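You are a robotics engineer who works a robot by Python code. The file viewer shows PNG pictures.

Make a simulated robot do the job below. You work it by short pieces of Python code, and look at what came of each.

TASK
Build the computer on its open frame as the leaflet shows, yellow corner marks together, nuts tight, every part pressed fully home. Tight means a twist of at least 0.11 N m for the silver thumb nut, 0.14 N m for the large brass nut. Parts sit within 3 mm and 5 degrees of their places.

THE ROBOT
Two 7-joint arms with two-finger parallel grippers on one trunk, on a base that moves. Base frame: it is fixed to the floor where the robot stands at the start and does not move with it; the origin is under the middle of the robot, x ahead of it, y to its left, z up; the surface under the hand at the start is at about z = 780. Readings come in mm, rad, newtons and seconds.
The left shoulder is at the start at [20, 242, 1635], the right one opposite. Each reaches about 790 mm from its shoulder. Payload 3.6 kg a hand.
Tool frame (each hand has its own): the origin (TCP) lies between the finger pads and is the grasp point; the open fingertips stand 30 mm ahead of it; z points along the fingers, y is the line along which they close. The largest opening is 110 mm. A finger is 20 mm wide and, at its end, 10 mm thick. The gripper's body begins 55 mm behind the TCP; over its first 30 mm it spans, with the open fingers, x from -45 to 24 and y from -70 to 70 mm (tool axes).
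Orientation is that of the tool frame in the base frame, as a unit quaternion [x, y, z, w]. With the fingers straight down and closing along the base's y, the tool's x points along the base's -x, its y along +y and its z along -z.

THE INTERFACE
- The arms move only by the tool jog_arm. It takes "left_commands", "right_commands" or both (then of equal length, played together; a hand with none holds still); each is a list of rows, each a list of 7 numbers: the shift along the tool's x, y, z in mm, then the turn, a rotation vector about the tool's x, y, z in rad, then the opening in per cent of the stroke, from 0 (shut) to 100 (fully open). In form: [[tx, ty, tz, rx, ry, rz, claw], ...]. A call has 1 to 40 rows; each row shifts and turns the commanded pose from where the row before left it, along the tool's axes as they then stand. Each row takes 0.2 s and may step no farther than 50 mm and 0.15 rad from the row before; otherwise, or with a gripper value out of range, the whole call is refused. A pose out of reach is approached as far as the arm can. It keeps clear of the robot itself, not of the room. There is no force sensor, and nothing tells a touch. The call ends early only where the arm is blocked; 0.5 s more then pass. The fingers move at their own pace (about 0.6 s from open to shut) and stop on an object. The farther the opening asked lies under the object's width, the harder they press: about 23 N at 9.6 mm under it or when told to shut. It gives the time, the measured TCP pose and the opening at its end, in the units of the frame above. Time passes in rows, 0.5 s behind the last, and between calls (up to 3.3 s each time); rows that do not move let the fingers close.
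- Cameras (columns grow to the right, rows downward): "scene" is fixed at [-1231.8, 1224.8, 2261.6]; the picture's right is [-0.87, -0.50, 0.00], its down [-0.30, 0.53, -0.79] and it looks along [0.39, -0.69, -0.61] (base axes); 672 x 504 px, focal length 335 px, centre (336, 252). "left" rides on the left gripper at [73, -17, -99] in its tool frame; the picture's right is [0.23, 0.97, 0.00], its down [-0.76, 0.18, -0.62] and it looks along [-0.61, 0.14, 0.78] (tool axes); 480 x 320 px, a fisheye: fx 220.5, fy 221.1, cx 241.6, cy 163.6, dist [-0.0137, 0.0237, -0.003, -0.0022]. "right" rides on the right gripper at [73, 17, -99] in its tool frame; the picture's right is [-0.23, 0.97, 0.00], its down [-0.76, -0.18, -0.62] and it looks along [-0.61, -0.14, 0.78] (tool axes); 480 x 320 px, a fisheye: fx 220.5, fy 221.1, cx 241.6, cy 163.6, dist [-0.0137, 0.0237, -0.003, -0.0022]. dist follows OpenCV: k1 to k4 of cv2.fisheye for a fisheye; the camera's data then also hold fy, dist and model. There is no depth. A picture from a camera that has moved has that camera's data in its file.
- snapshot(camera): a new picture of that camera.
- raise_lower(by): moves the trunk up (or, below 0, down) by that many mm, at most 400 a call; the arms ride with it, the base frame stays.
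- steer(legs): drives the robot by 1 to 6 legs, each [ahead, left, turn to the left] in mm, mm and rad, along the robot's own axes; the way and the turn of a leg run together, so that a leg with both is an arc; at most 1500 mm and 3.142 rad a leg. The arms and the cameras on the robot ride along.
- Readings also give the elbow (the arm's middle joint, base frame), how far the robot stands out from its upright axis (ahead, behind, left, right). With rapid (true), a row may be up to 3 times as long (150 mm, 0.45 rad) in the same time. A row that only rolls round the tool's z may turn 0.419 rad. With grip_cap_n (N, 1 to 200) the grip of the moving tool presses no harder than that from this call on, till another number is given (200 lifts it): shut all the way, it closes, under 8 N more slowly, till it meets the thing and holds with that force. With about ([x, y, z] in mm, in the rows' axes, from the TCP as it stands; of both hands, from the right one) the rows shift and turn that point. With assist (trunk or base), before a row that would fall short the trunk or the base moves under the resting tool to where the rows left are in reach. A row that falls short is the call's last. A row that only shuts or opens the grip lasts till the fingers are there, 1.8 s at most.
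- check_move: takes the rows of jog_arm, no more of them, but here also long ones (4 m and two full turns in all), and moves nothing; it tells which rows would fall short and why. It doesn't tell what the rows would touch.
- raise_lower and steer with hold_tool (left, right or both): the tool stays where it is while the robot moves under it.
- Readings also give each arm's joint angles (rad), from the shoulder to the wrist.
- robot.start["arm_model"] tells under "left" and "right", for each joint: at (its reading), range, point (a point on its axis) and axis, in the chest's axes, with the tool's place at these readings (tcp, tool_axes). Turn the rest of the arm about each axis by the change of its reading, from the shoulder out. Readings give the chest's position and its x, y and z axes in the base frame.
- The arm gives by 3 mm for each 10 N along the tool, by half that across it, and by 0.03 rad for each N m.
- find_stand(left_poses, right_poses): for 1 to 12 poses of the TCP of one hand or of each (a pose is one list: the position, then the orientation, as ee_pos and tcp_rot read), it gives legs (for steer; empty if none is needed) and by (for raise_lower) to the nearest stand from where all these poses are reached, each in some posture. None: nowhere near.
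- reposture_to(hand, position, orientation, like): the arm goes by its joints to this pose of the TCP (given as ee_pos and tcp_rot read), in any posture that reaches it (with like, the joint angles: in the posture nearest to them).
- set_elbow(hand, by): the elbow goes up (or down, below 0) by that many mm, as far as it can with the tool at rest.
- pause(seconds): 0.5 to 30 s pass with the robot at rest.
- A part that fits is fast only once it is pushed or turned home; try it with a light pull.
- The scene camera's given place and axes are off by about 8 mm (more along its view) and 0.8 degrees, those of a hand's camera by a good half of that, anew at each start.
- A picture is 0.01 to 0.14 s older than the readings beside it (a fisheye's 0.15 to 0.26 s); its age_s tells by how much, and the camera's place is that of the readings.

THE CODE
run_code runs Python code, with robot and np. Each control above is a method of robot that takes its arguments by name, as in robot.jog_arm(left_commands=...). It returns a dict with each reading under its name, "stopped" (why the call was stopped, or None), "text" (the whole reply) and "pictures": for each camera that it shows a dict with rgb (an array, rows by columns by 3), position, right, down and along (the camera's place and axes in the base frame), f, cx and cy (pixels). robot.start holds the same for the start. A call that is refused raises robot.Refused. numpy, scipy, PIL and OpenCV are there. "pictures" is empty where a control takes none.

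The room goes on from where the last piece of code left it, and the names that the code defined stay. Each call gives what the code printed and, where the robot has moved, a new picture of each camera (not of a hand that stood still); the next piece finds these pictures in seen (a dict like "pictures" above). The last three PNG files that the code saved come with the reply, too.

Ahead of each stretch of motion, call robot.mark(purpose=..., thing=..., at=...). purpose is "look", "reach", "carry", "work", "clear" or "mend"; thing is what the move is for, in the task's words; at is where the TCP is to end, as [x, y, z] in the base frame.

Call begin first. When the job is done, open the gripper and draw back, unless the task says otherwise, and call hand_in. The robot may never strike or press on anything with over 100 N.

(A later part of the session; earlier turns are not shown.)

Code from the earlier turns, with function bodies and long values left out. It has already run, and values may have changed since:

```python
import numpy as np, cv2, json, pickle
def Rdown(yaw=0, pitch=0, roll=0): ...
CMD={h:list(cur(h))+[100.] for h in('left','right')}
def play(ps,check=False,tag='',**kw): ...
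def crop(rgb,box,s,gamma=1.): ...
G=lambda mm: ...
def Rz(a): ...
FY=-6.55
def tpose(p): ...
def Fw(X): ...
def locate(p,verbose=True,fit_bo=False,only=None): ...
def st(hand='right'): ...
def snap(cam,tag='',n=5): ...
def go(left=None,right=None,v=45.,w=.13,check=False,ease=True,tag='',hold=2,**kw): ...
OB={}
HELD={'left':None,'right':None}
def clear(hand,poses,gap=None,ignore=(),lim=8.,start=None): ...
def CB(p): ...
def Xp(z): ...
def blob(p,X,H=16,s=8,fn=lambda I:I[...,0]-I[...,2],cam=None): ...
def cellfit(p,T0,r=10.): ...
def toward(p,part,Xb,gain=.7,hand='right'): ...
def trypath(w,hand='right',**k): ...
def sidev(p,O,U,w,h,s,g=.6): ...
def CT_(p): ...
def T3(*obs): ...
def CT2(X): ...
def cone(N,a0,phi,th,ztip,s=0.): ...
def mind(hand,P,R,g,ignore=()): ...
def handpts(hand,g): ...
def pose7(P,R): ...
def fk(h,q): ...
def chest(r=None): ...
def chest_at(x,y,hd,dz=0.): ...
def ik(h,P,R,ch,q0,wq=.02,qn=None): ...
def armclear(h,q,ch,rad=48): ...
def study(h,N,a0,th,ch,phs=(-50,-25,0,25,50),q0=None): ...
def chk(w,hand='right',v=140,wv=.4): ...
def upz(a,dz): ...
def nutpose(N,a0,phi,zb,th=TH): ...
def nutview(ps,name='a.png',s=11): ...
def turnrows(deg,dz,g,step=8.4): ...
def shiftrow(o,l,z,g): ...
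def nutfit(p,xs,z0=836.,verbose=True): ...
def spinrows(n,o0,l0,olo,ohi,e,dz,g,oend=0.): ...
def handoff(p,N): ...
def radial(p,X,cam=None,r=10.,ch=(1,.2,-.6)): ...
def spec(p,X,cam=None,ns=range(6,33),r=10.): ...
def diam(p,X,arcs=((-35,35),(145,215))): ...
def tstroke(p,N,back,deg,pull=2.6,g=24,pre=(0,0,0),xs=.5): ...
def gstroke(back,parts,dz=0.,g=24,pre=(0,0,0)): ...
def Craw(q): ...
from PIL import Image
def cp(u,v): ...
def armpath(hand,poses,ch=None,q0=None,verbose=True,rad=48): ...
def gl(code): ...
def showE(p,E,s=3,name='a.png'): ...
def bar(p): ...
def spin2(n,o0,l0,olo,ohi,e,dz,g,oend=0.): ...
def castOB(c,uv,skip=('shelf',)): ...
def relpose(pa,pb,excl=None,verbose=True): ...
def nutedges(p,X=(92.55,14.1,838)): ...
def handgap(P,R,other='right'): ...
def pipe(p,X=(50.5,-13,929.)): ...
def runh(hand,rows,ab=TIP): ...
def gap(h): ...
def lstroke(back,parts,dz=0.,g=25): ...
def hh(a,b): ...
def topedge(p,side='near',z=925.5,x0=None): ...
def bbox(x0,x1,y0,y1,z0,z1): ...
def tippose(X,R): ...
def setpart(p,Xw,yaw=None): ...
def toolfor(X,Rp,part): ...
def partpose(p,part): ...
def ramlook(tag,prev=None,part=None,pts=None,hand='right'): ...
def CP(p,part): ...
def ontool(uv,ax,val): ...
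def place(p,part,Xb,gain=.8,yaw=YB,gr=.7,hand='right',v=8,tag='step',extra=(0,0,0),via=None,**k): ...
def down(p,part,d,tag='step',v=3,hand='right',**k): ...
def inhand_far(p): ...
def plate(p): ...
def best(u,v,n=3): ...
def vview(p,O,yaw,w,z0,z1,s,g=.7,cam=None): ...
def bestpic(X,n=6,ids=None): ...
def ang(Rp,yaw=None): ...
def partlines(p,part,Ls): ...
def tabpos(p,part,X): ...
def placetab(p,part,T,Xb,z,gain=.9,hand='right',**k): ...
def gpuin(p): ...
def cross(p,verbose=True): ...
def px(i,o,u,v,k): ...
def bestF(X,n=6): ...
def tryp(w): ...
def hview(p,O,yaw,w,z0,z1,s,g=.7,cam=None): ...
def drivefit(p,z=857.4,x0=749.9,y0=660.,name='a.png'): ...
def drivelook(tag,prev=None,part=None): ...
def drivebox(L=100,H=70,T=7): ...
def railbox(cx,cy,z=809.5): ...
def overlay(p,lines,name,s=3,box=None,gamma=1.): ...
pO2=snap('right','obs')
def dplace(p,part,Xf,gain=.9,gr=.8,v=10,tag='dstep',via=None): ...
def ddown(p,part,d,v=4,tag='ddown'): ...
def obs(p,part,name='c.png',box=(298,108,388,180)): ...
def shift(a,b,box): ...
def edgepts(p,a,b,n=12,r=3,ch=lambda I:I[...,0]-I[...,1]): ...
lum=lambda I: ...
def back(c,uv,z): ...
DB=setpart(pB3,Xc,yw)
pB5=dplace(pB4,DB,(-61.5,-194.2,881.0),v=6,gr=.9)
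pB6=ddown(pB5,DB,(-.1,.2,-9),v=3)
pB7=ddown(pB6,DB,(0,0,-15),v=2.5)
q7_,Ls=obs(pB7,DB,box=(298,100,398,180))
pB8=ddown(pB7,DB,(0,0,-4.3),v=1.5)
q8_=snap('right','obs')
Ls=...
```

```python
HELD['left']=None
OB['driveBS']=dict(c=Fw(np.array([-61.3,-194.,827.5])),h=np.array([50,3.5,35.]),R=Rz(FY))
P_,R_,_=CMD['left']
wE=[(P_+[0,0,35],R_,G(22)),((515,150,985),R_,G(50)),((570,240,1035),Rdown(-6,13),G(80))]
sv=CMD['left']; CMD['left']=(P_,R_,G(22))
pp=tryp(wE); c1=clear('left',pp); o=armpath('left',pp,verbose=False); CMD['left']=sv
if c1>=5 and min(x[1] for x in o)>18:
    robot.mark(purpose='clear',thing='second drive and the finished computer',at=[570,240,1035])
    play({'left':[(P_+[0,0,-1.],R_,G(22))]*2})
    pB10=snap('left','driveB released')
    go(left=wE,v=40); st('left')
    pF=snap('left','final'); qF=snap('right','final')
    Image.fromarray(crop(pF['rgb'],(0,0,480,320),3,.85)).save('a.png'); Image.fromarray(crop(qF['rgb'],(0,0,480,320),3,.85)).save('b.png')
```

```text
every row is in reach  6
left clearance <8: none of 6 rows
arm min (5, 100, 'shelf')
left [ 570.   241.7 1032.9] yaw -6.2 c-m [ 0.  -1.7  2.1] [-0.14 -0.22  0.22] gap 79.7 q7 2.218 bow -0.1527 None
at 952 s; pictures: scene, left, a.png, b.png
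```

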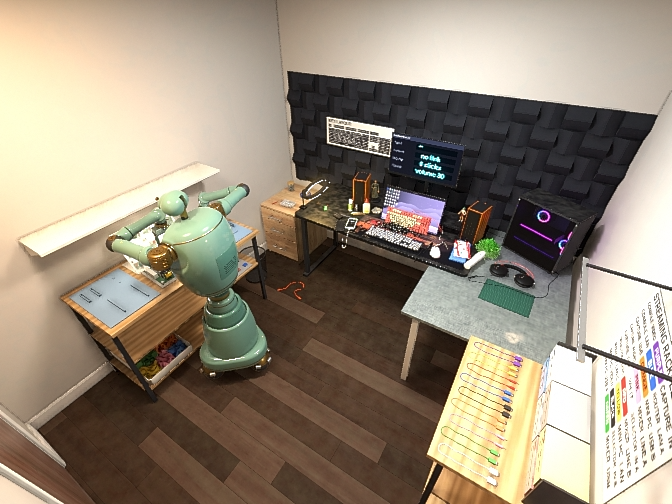

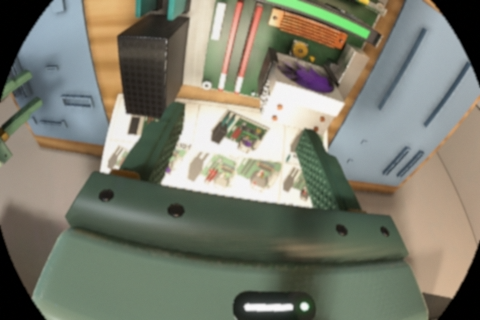

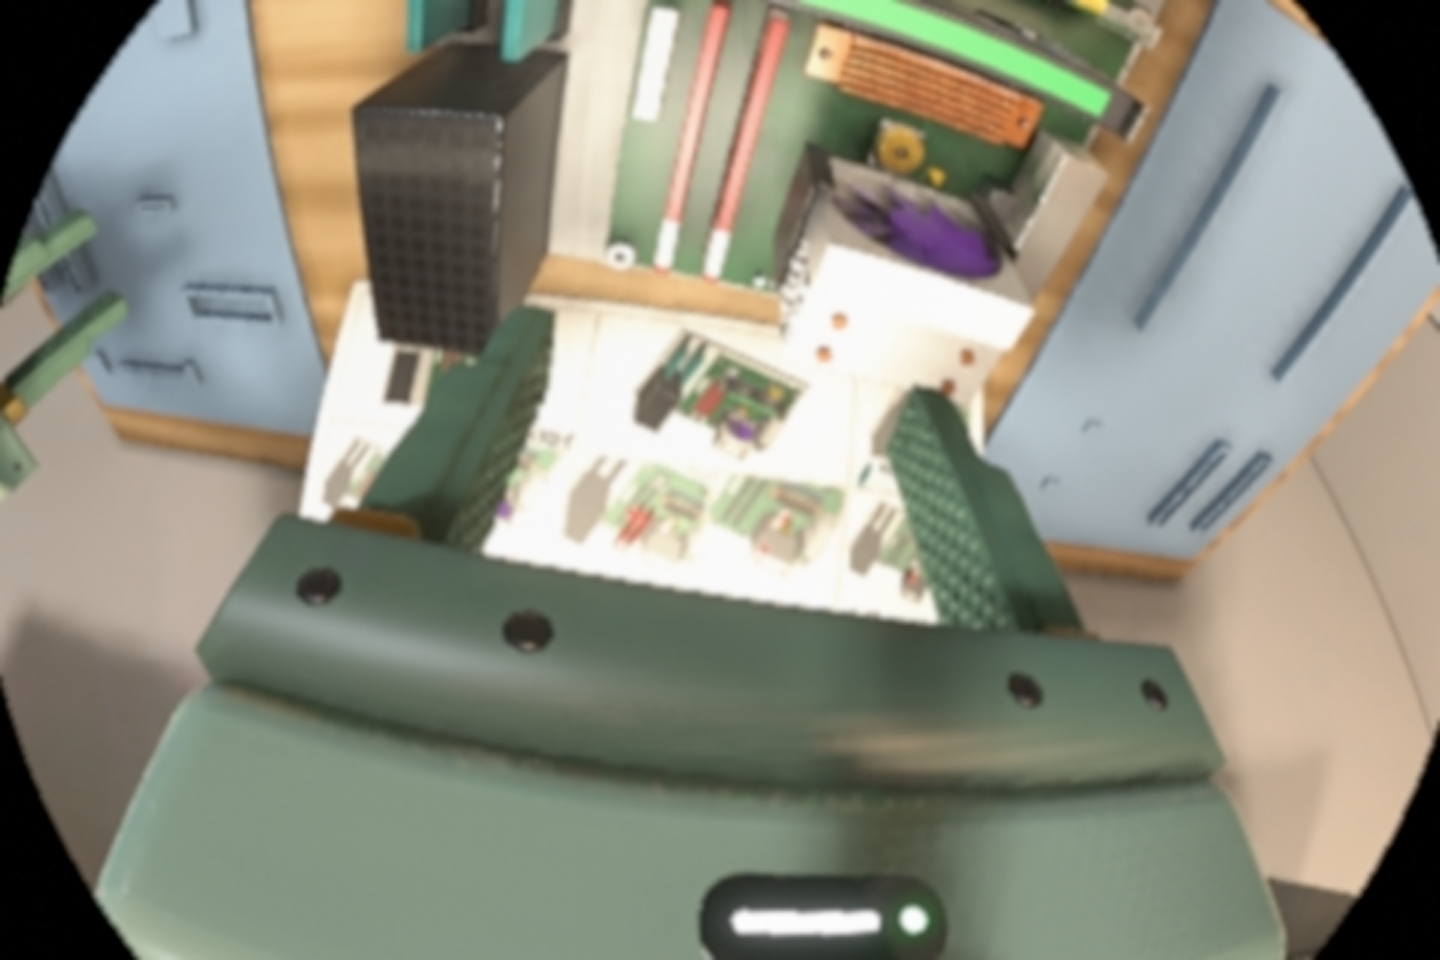

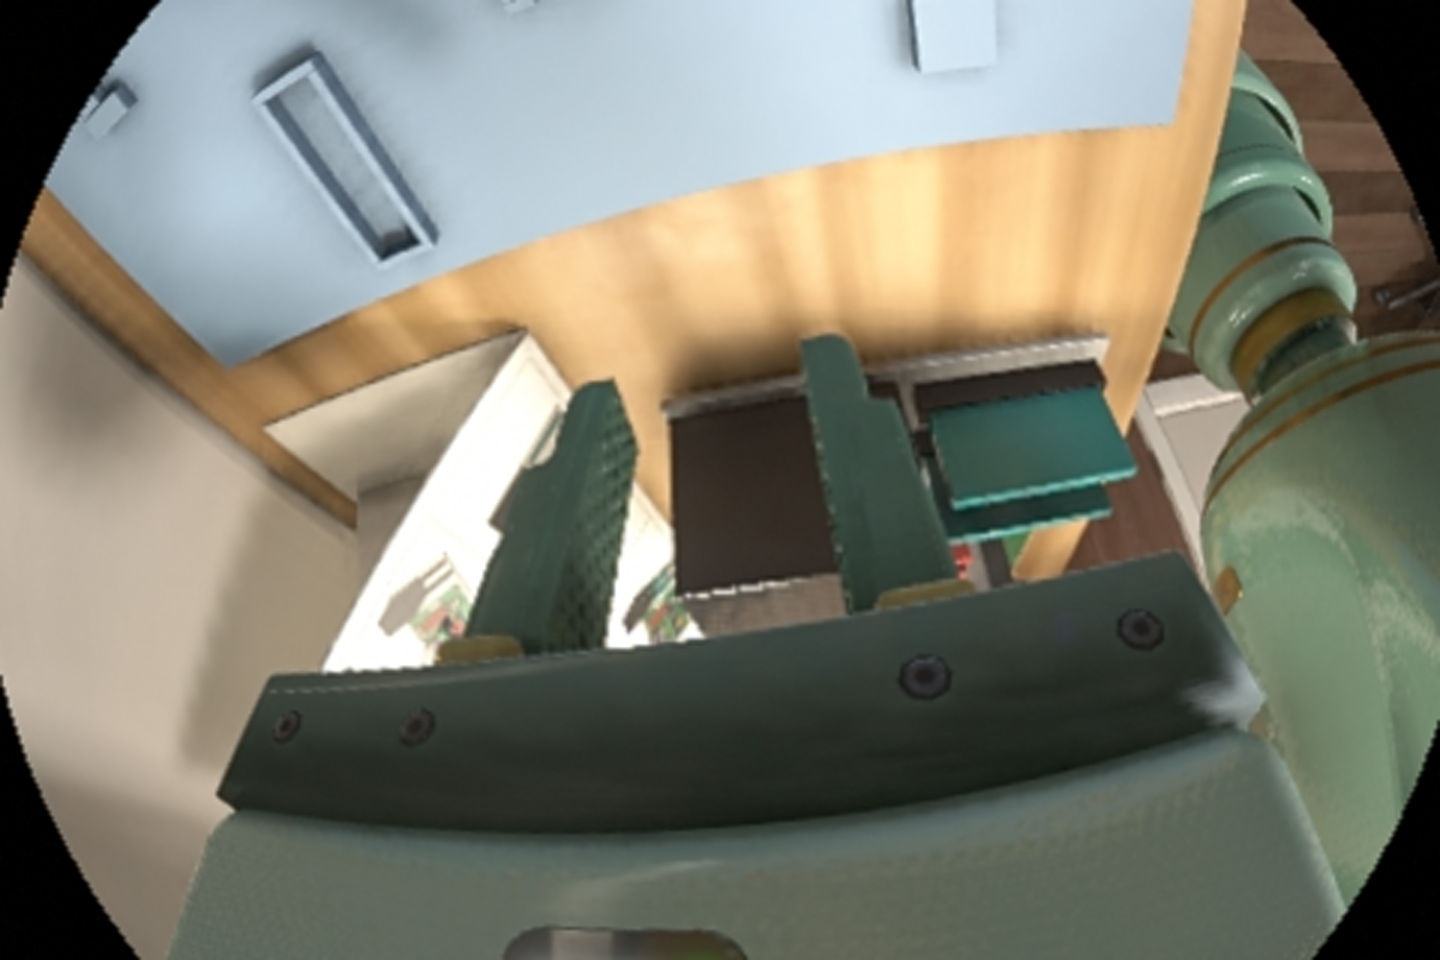

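```python
sF=snap('scene'); s0=robot.start['pictures']['scene']['rgb']
Image.fromarray(np.hstack([crop(s0,(0,120,336,440),2,.9),crop(sF['rgb'],(0,120,336,440),2,.9)])).save('a.png')
qF['e']=pO2['e'].copy(); locate(qF)
Ls=[(np.array(L,float)@Rz(FY).T+Fw(np.array([-61.5,y,862.5])),(255,0,255)) for y in(-152.3,-194.2) for L in drivebox()[:1]]
overlay(qF,Ls,'b.png',s=10,box=(295,105,395,190),gamma=.7)
Image.fromarray(crop(pF['rgb'],(190,0,390,140),7,1.3)).save('c.png')
D=np.abs(s0.astype(float)-sF['rgb']).mean(-1); print('right half of room: share of changed pixels',(cv2.blur(D,(5,5))[:,290:]>18).mean())
```

```text
loc 364 n 69 med 0.42 e [ 0.83 -0.59  0.38] [ 0.01  0.   -0.05] sd [0.49 0.52 0.49]
right half of room: share of changed pixels 0.0059367988032909495
at 952 s; pictures: a.png, b.png, c.png
```

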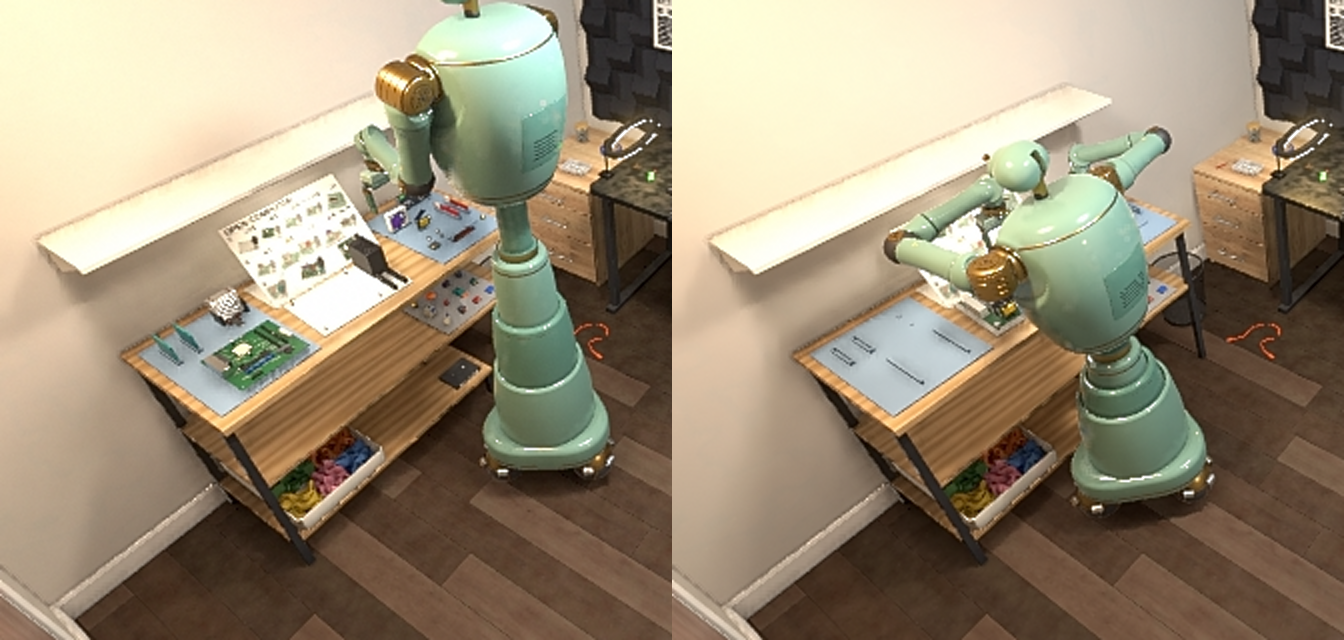

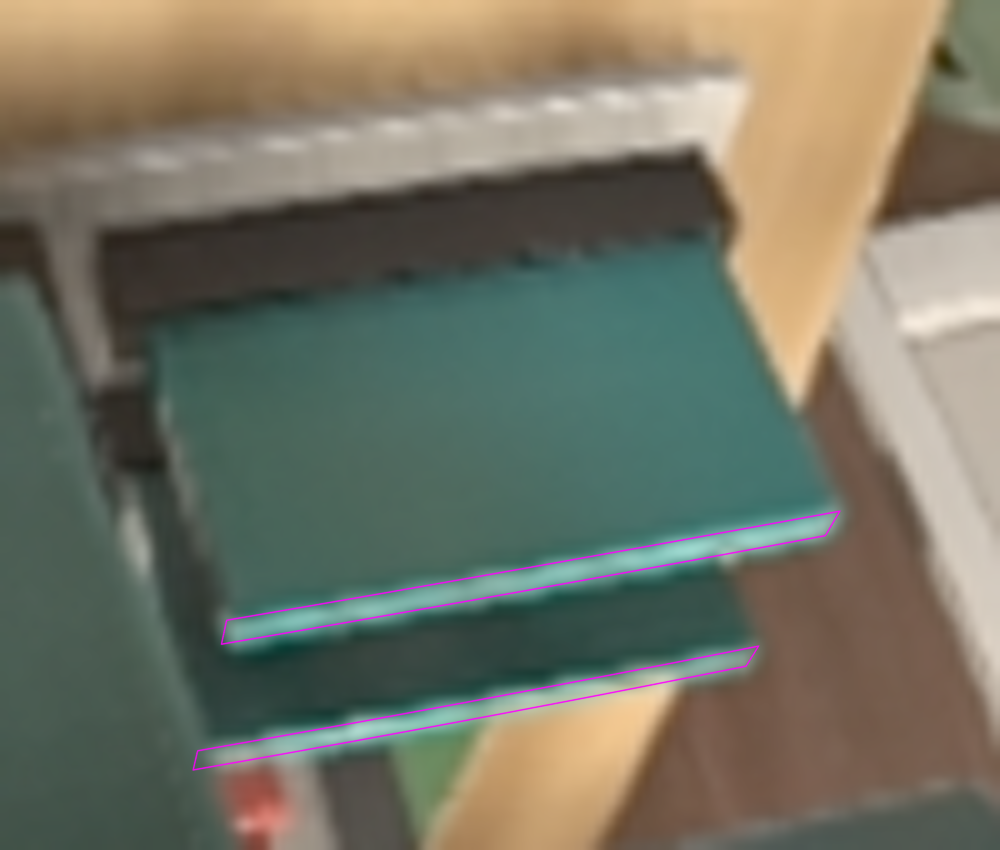

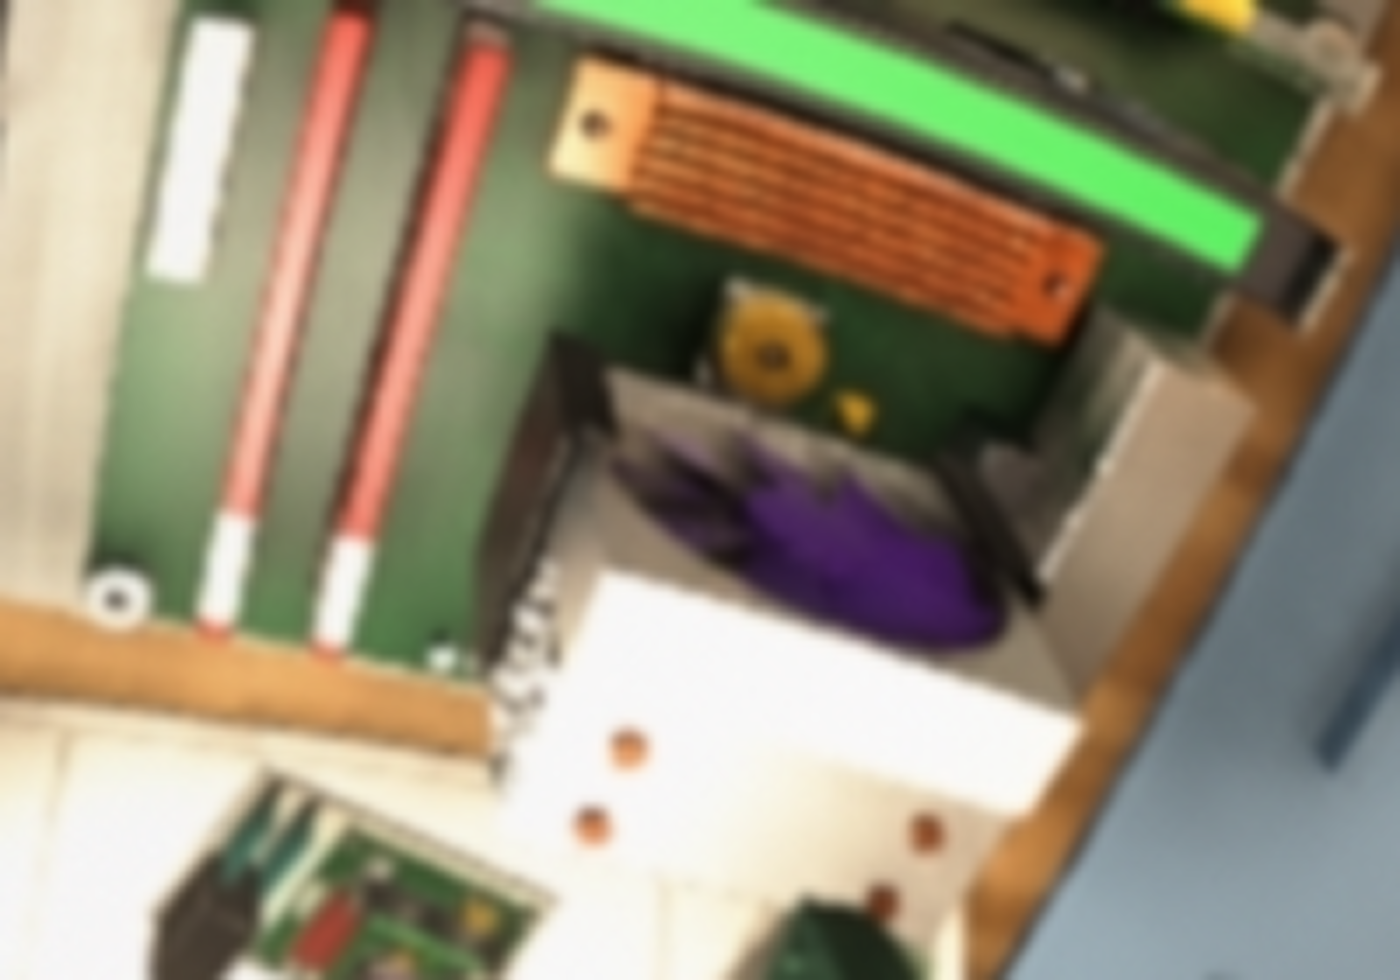

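```python
M=cv2.blur(D,(5,5))>18; V=sF['rgb'].copy(); V[M]=(V[M]*.4+np.array([255,0,255])*.6).astype(np.uint8)
Image.fromarray(V).resize((1344,1008)).save('a.png')
Image.fromarray(np.hstack([crop(s0,(270,60,672,400),2,1.),crop(sF['rgb'],(270,60,672,400),2,1.)])).save('b.png')
```

```text
at 952 s; pictures: a.png, b.png
```

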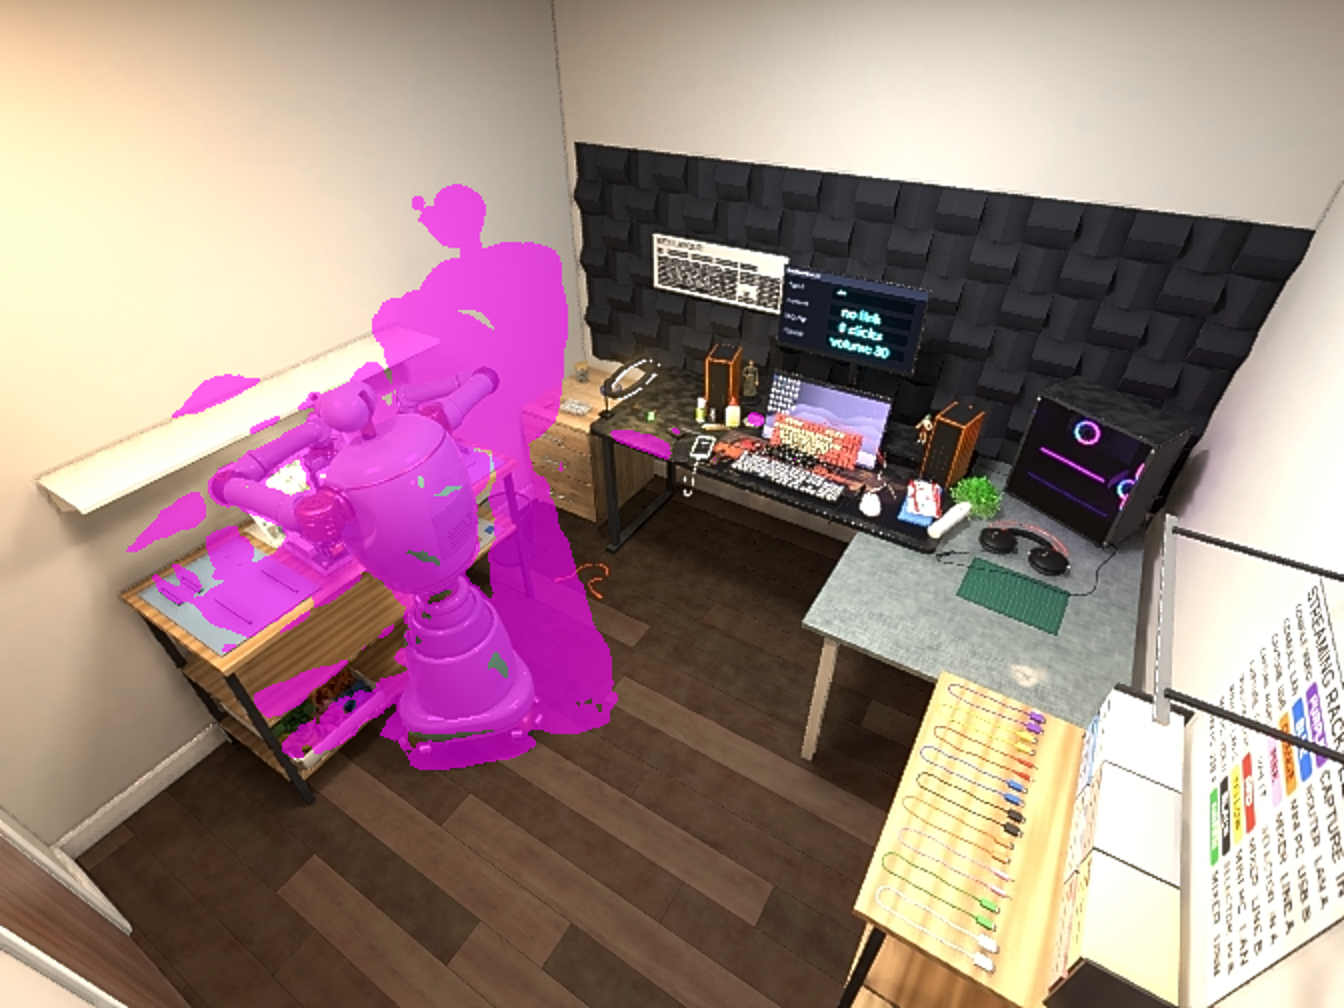

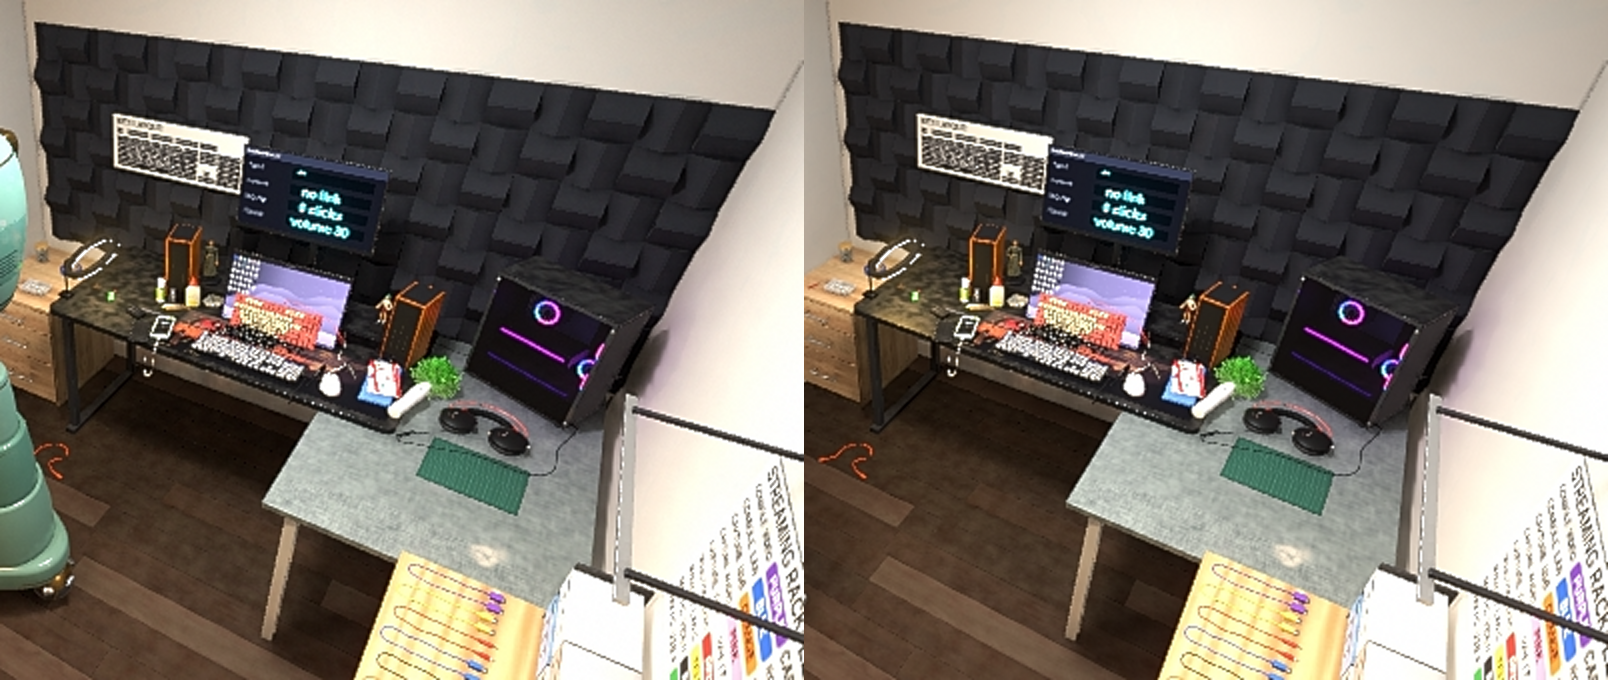

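Request:
hand_in()

```text
Handed in.
```

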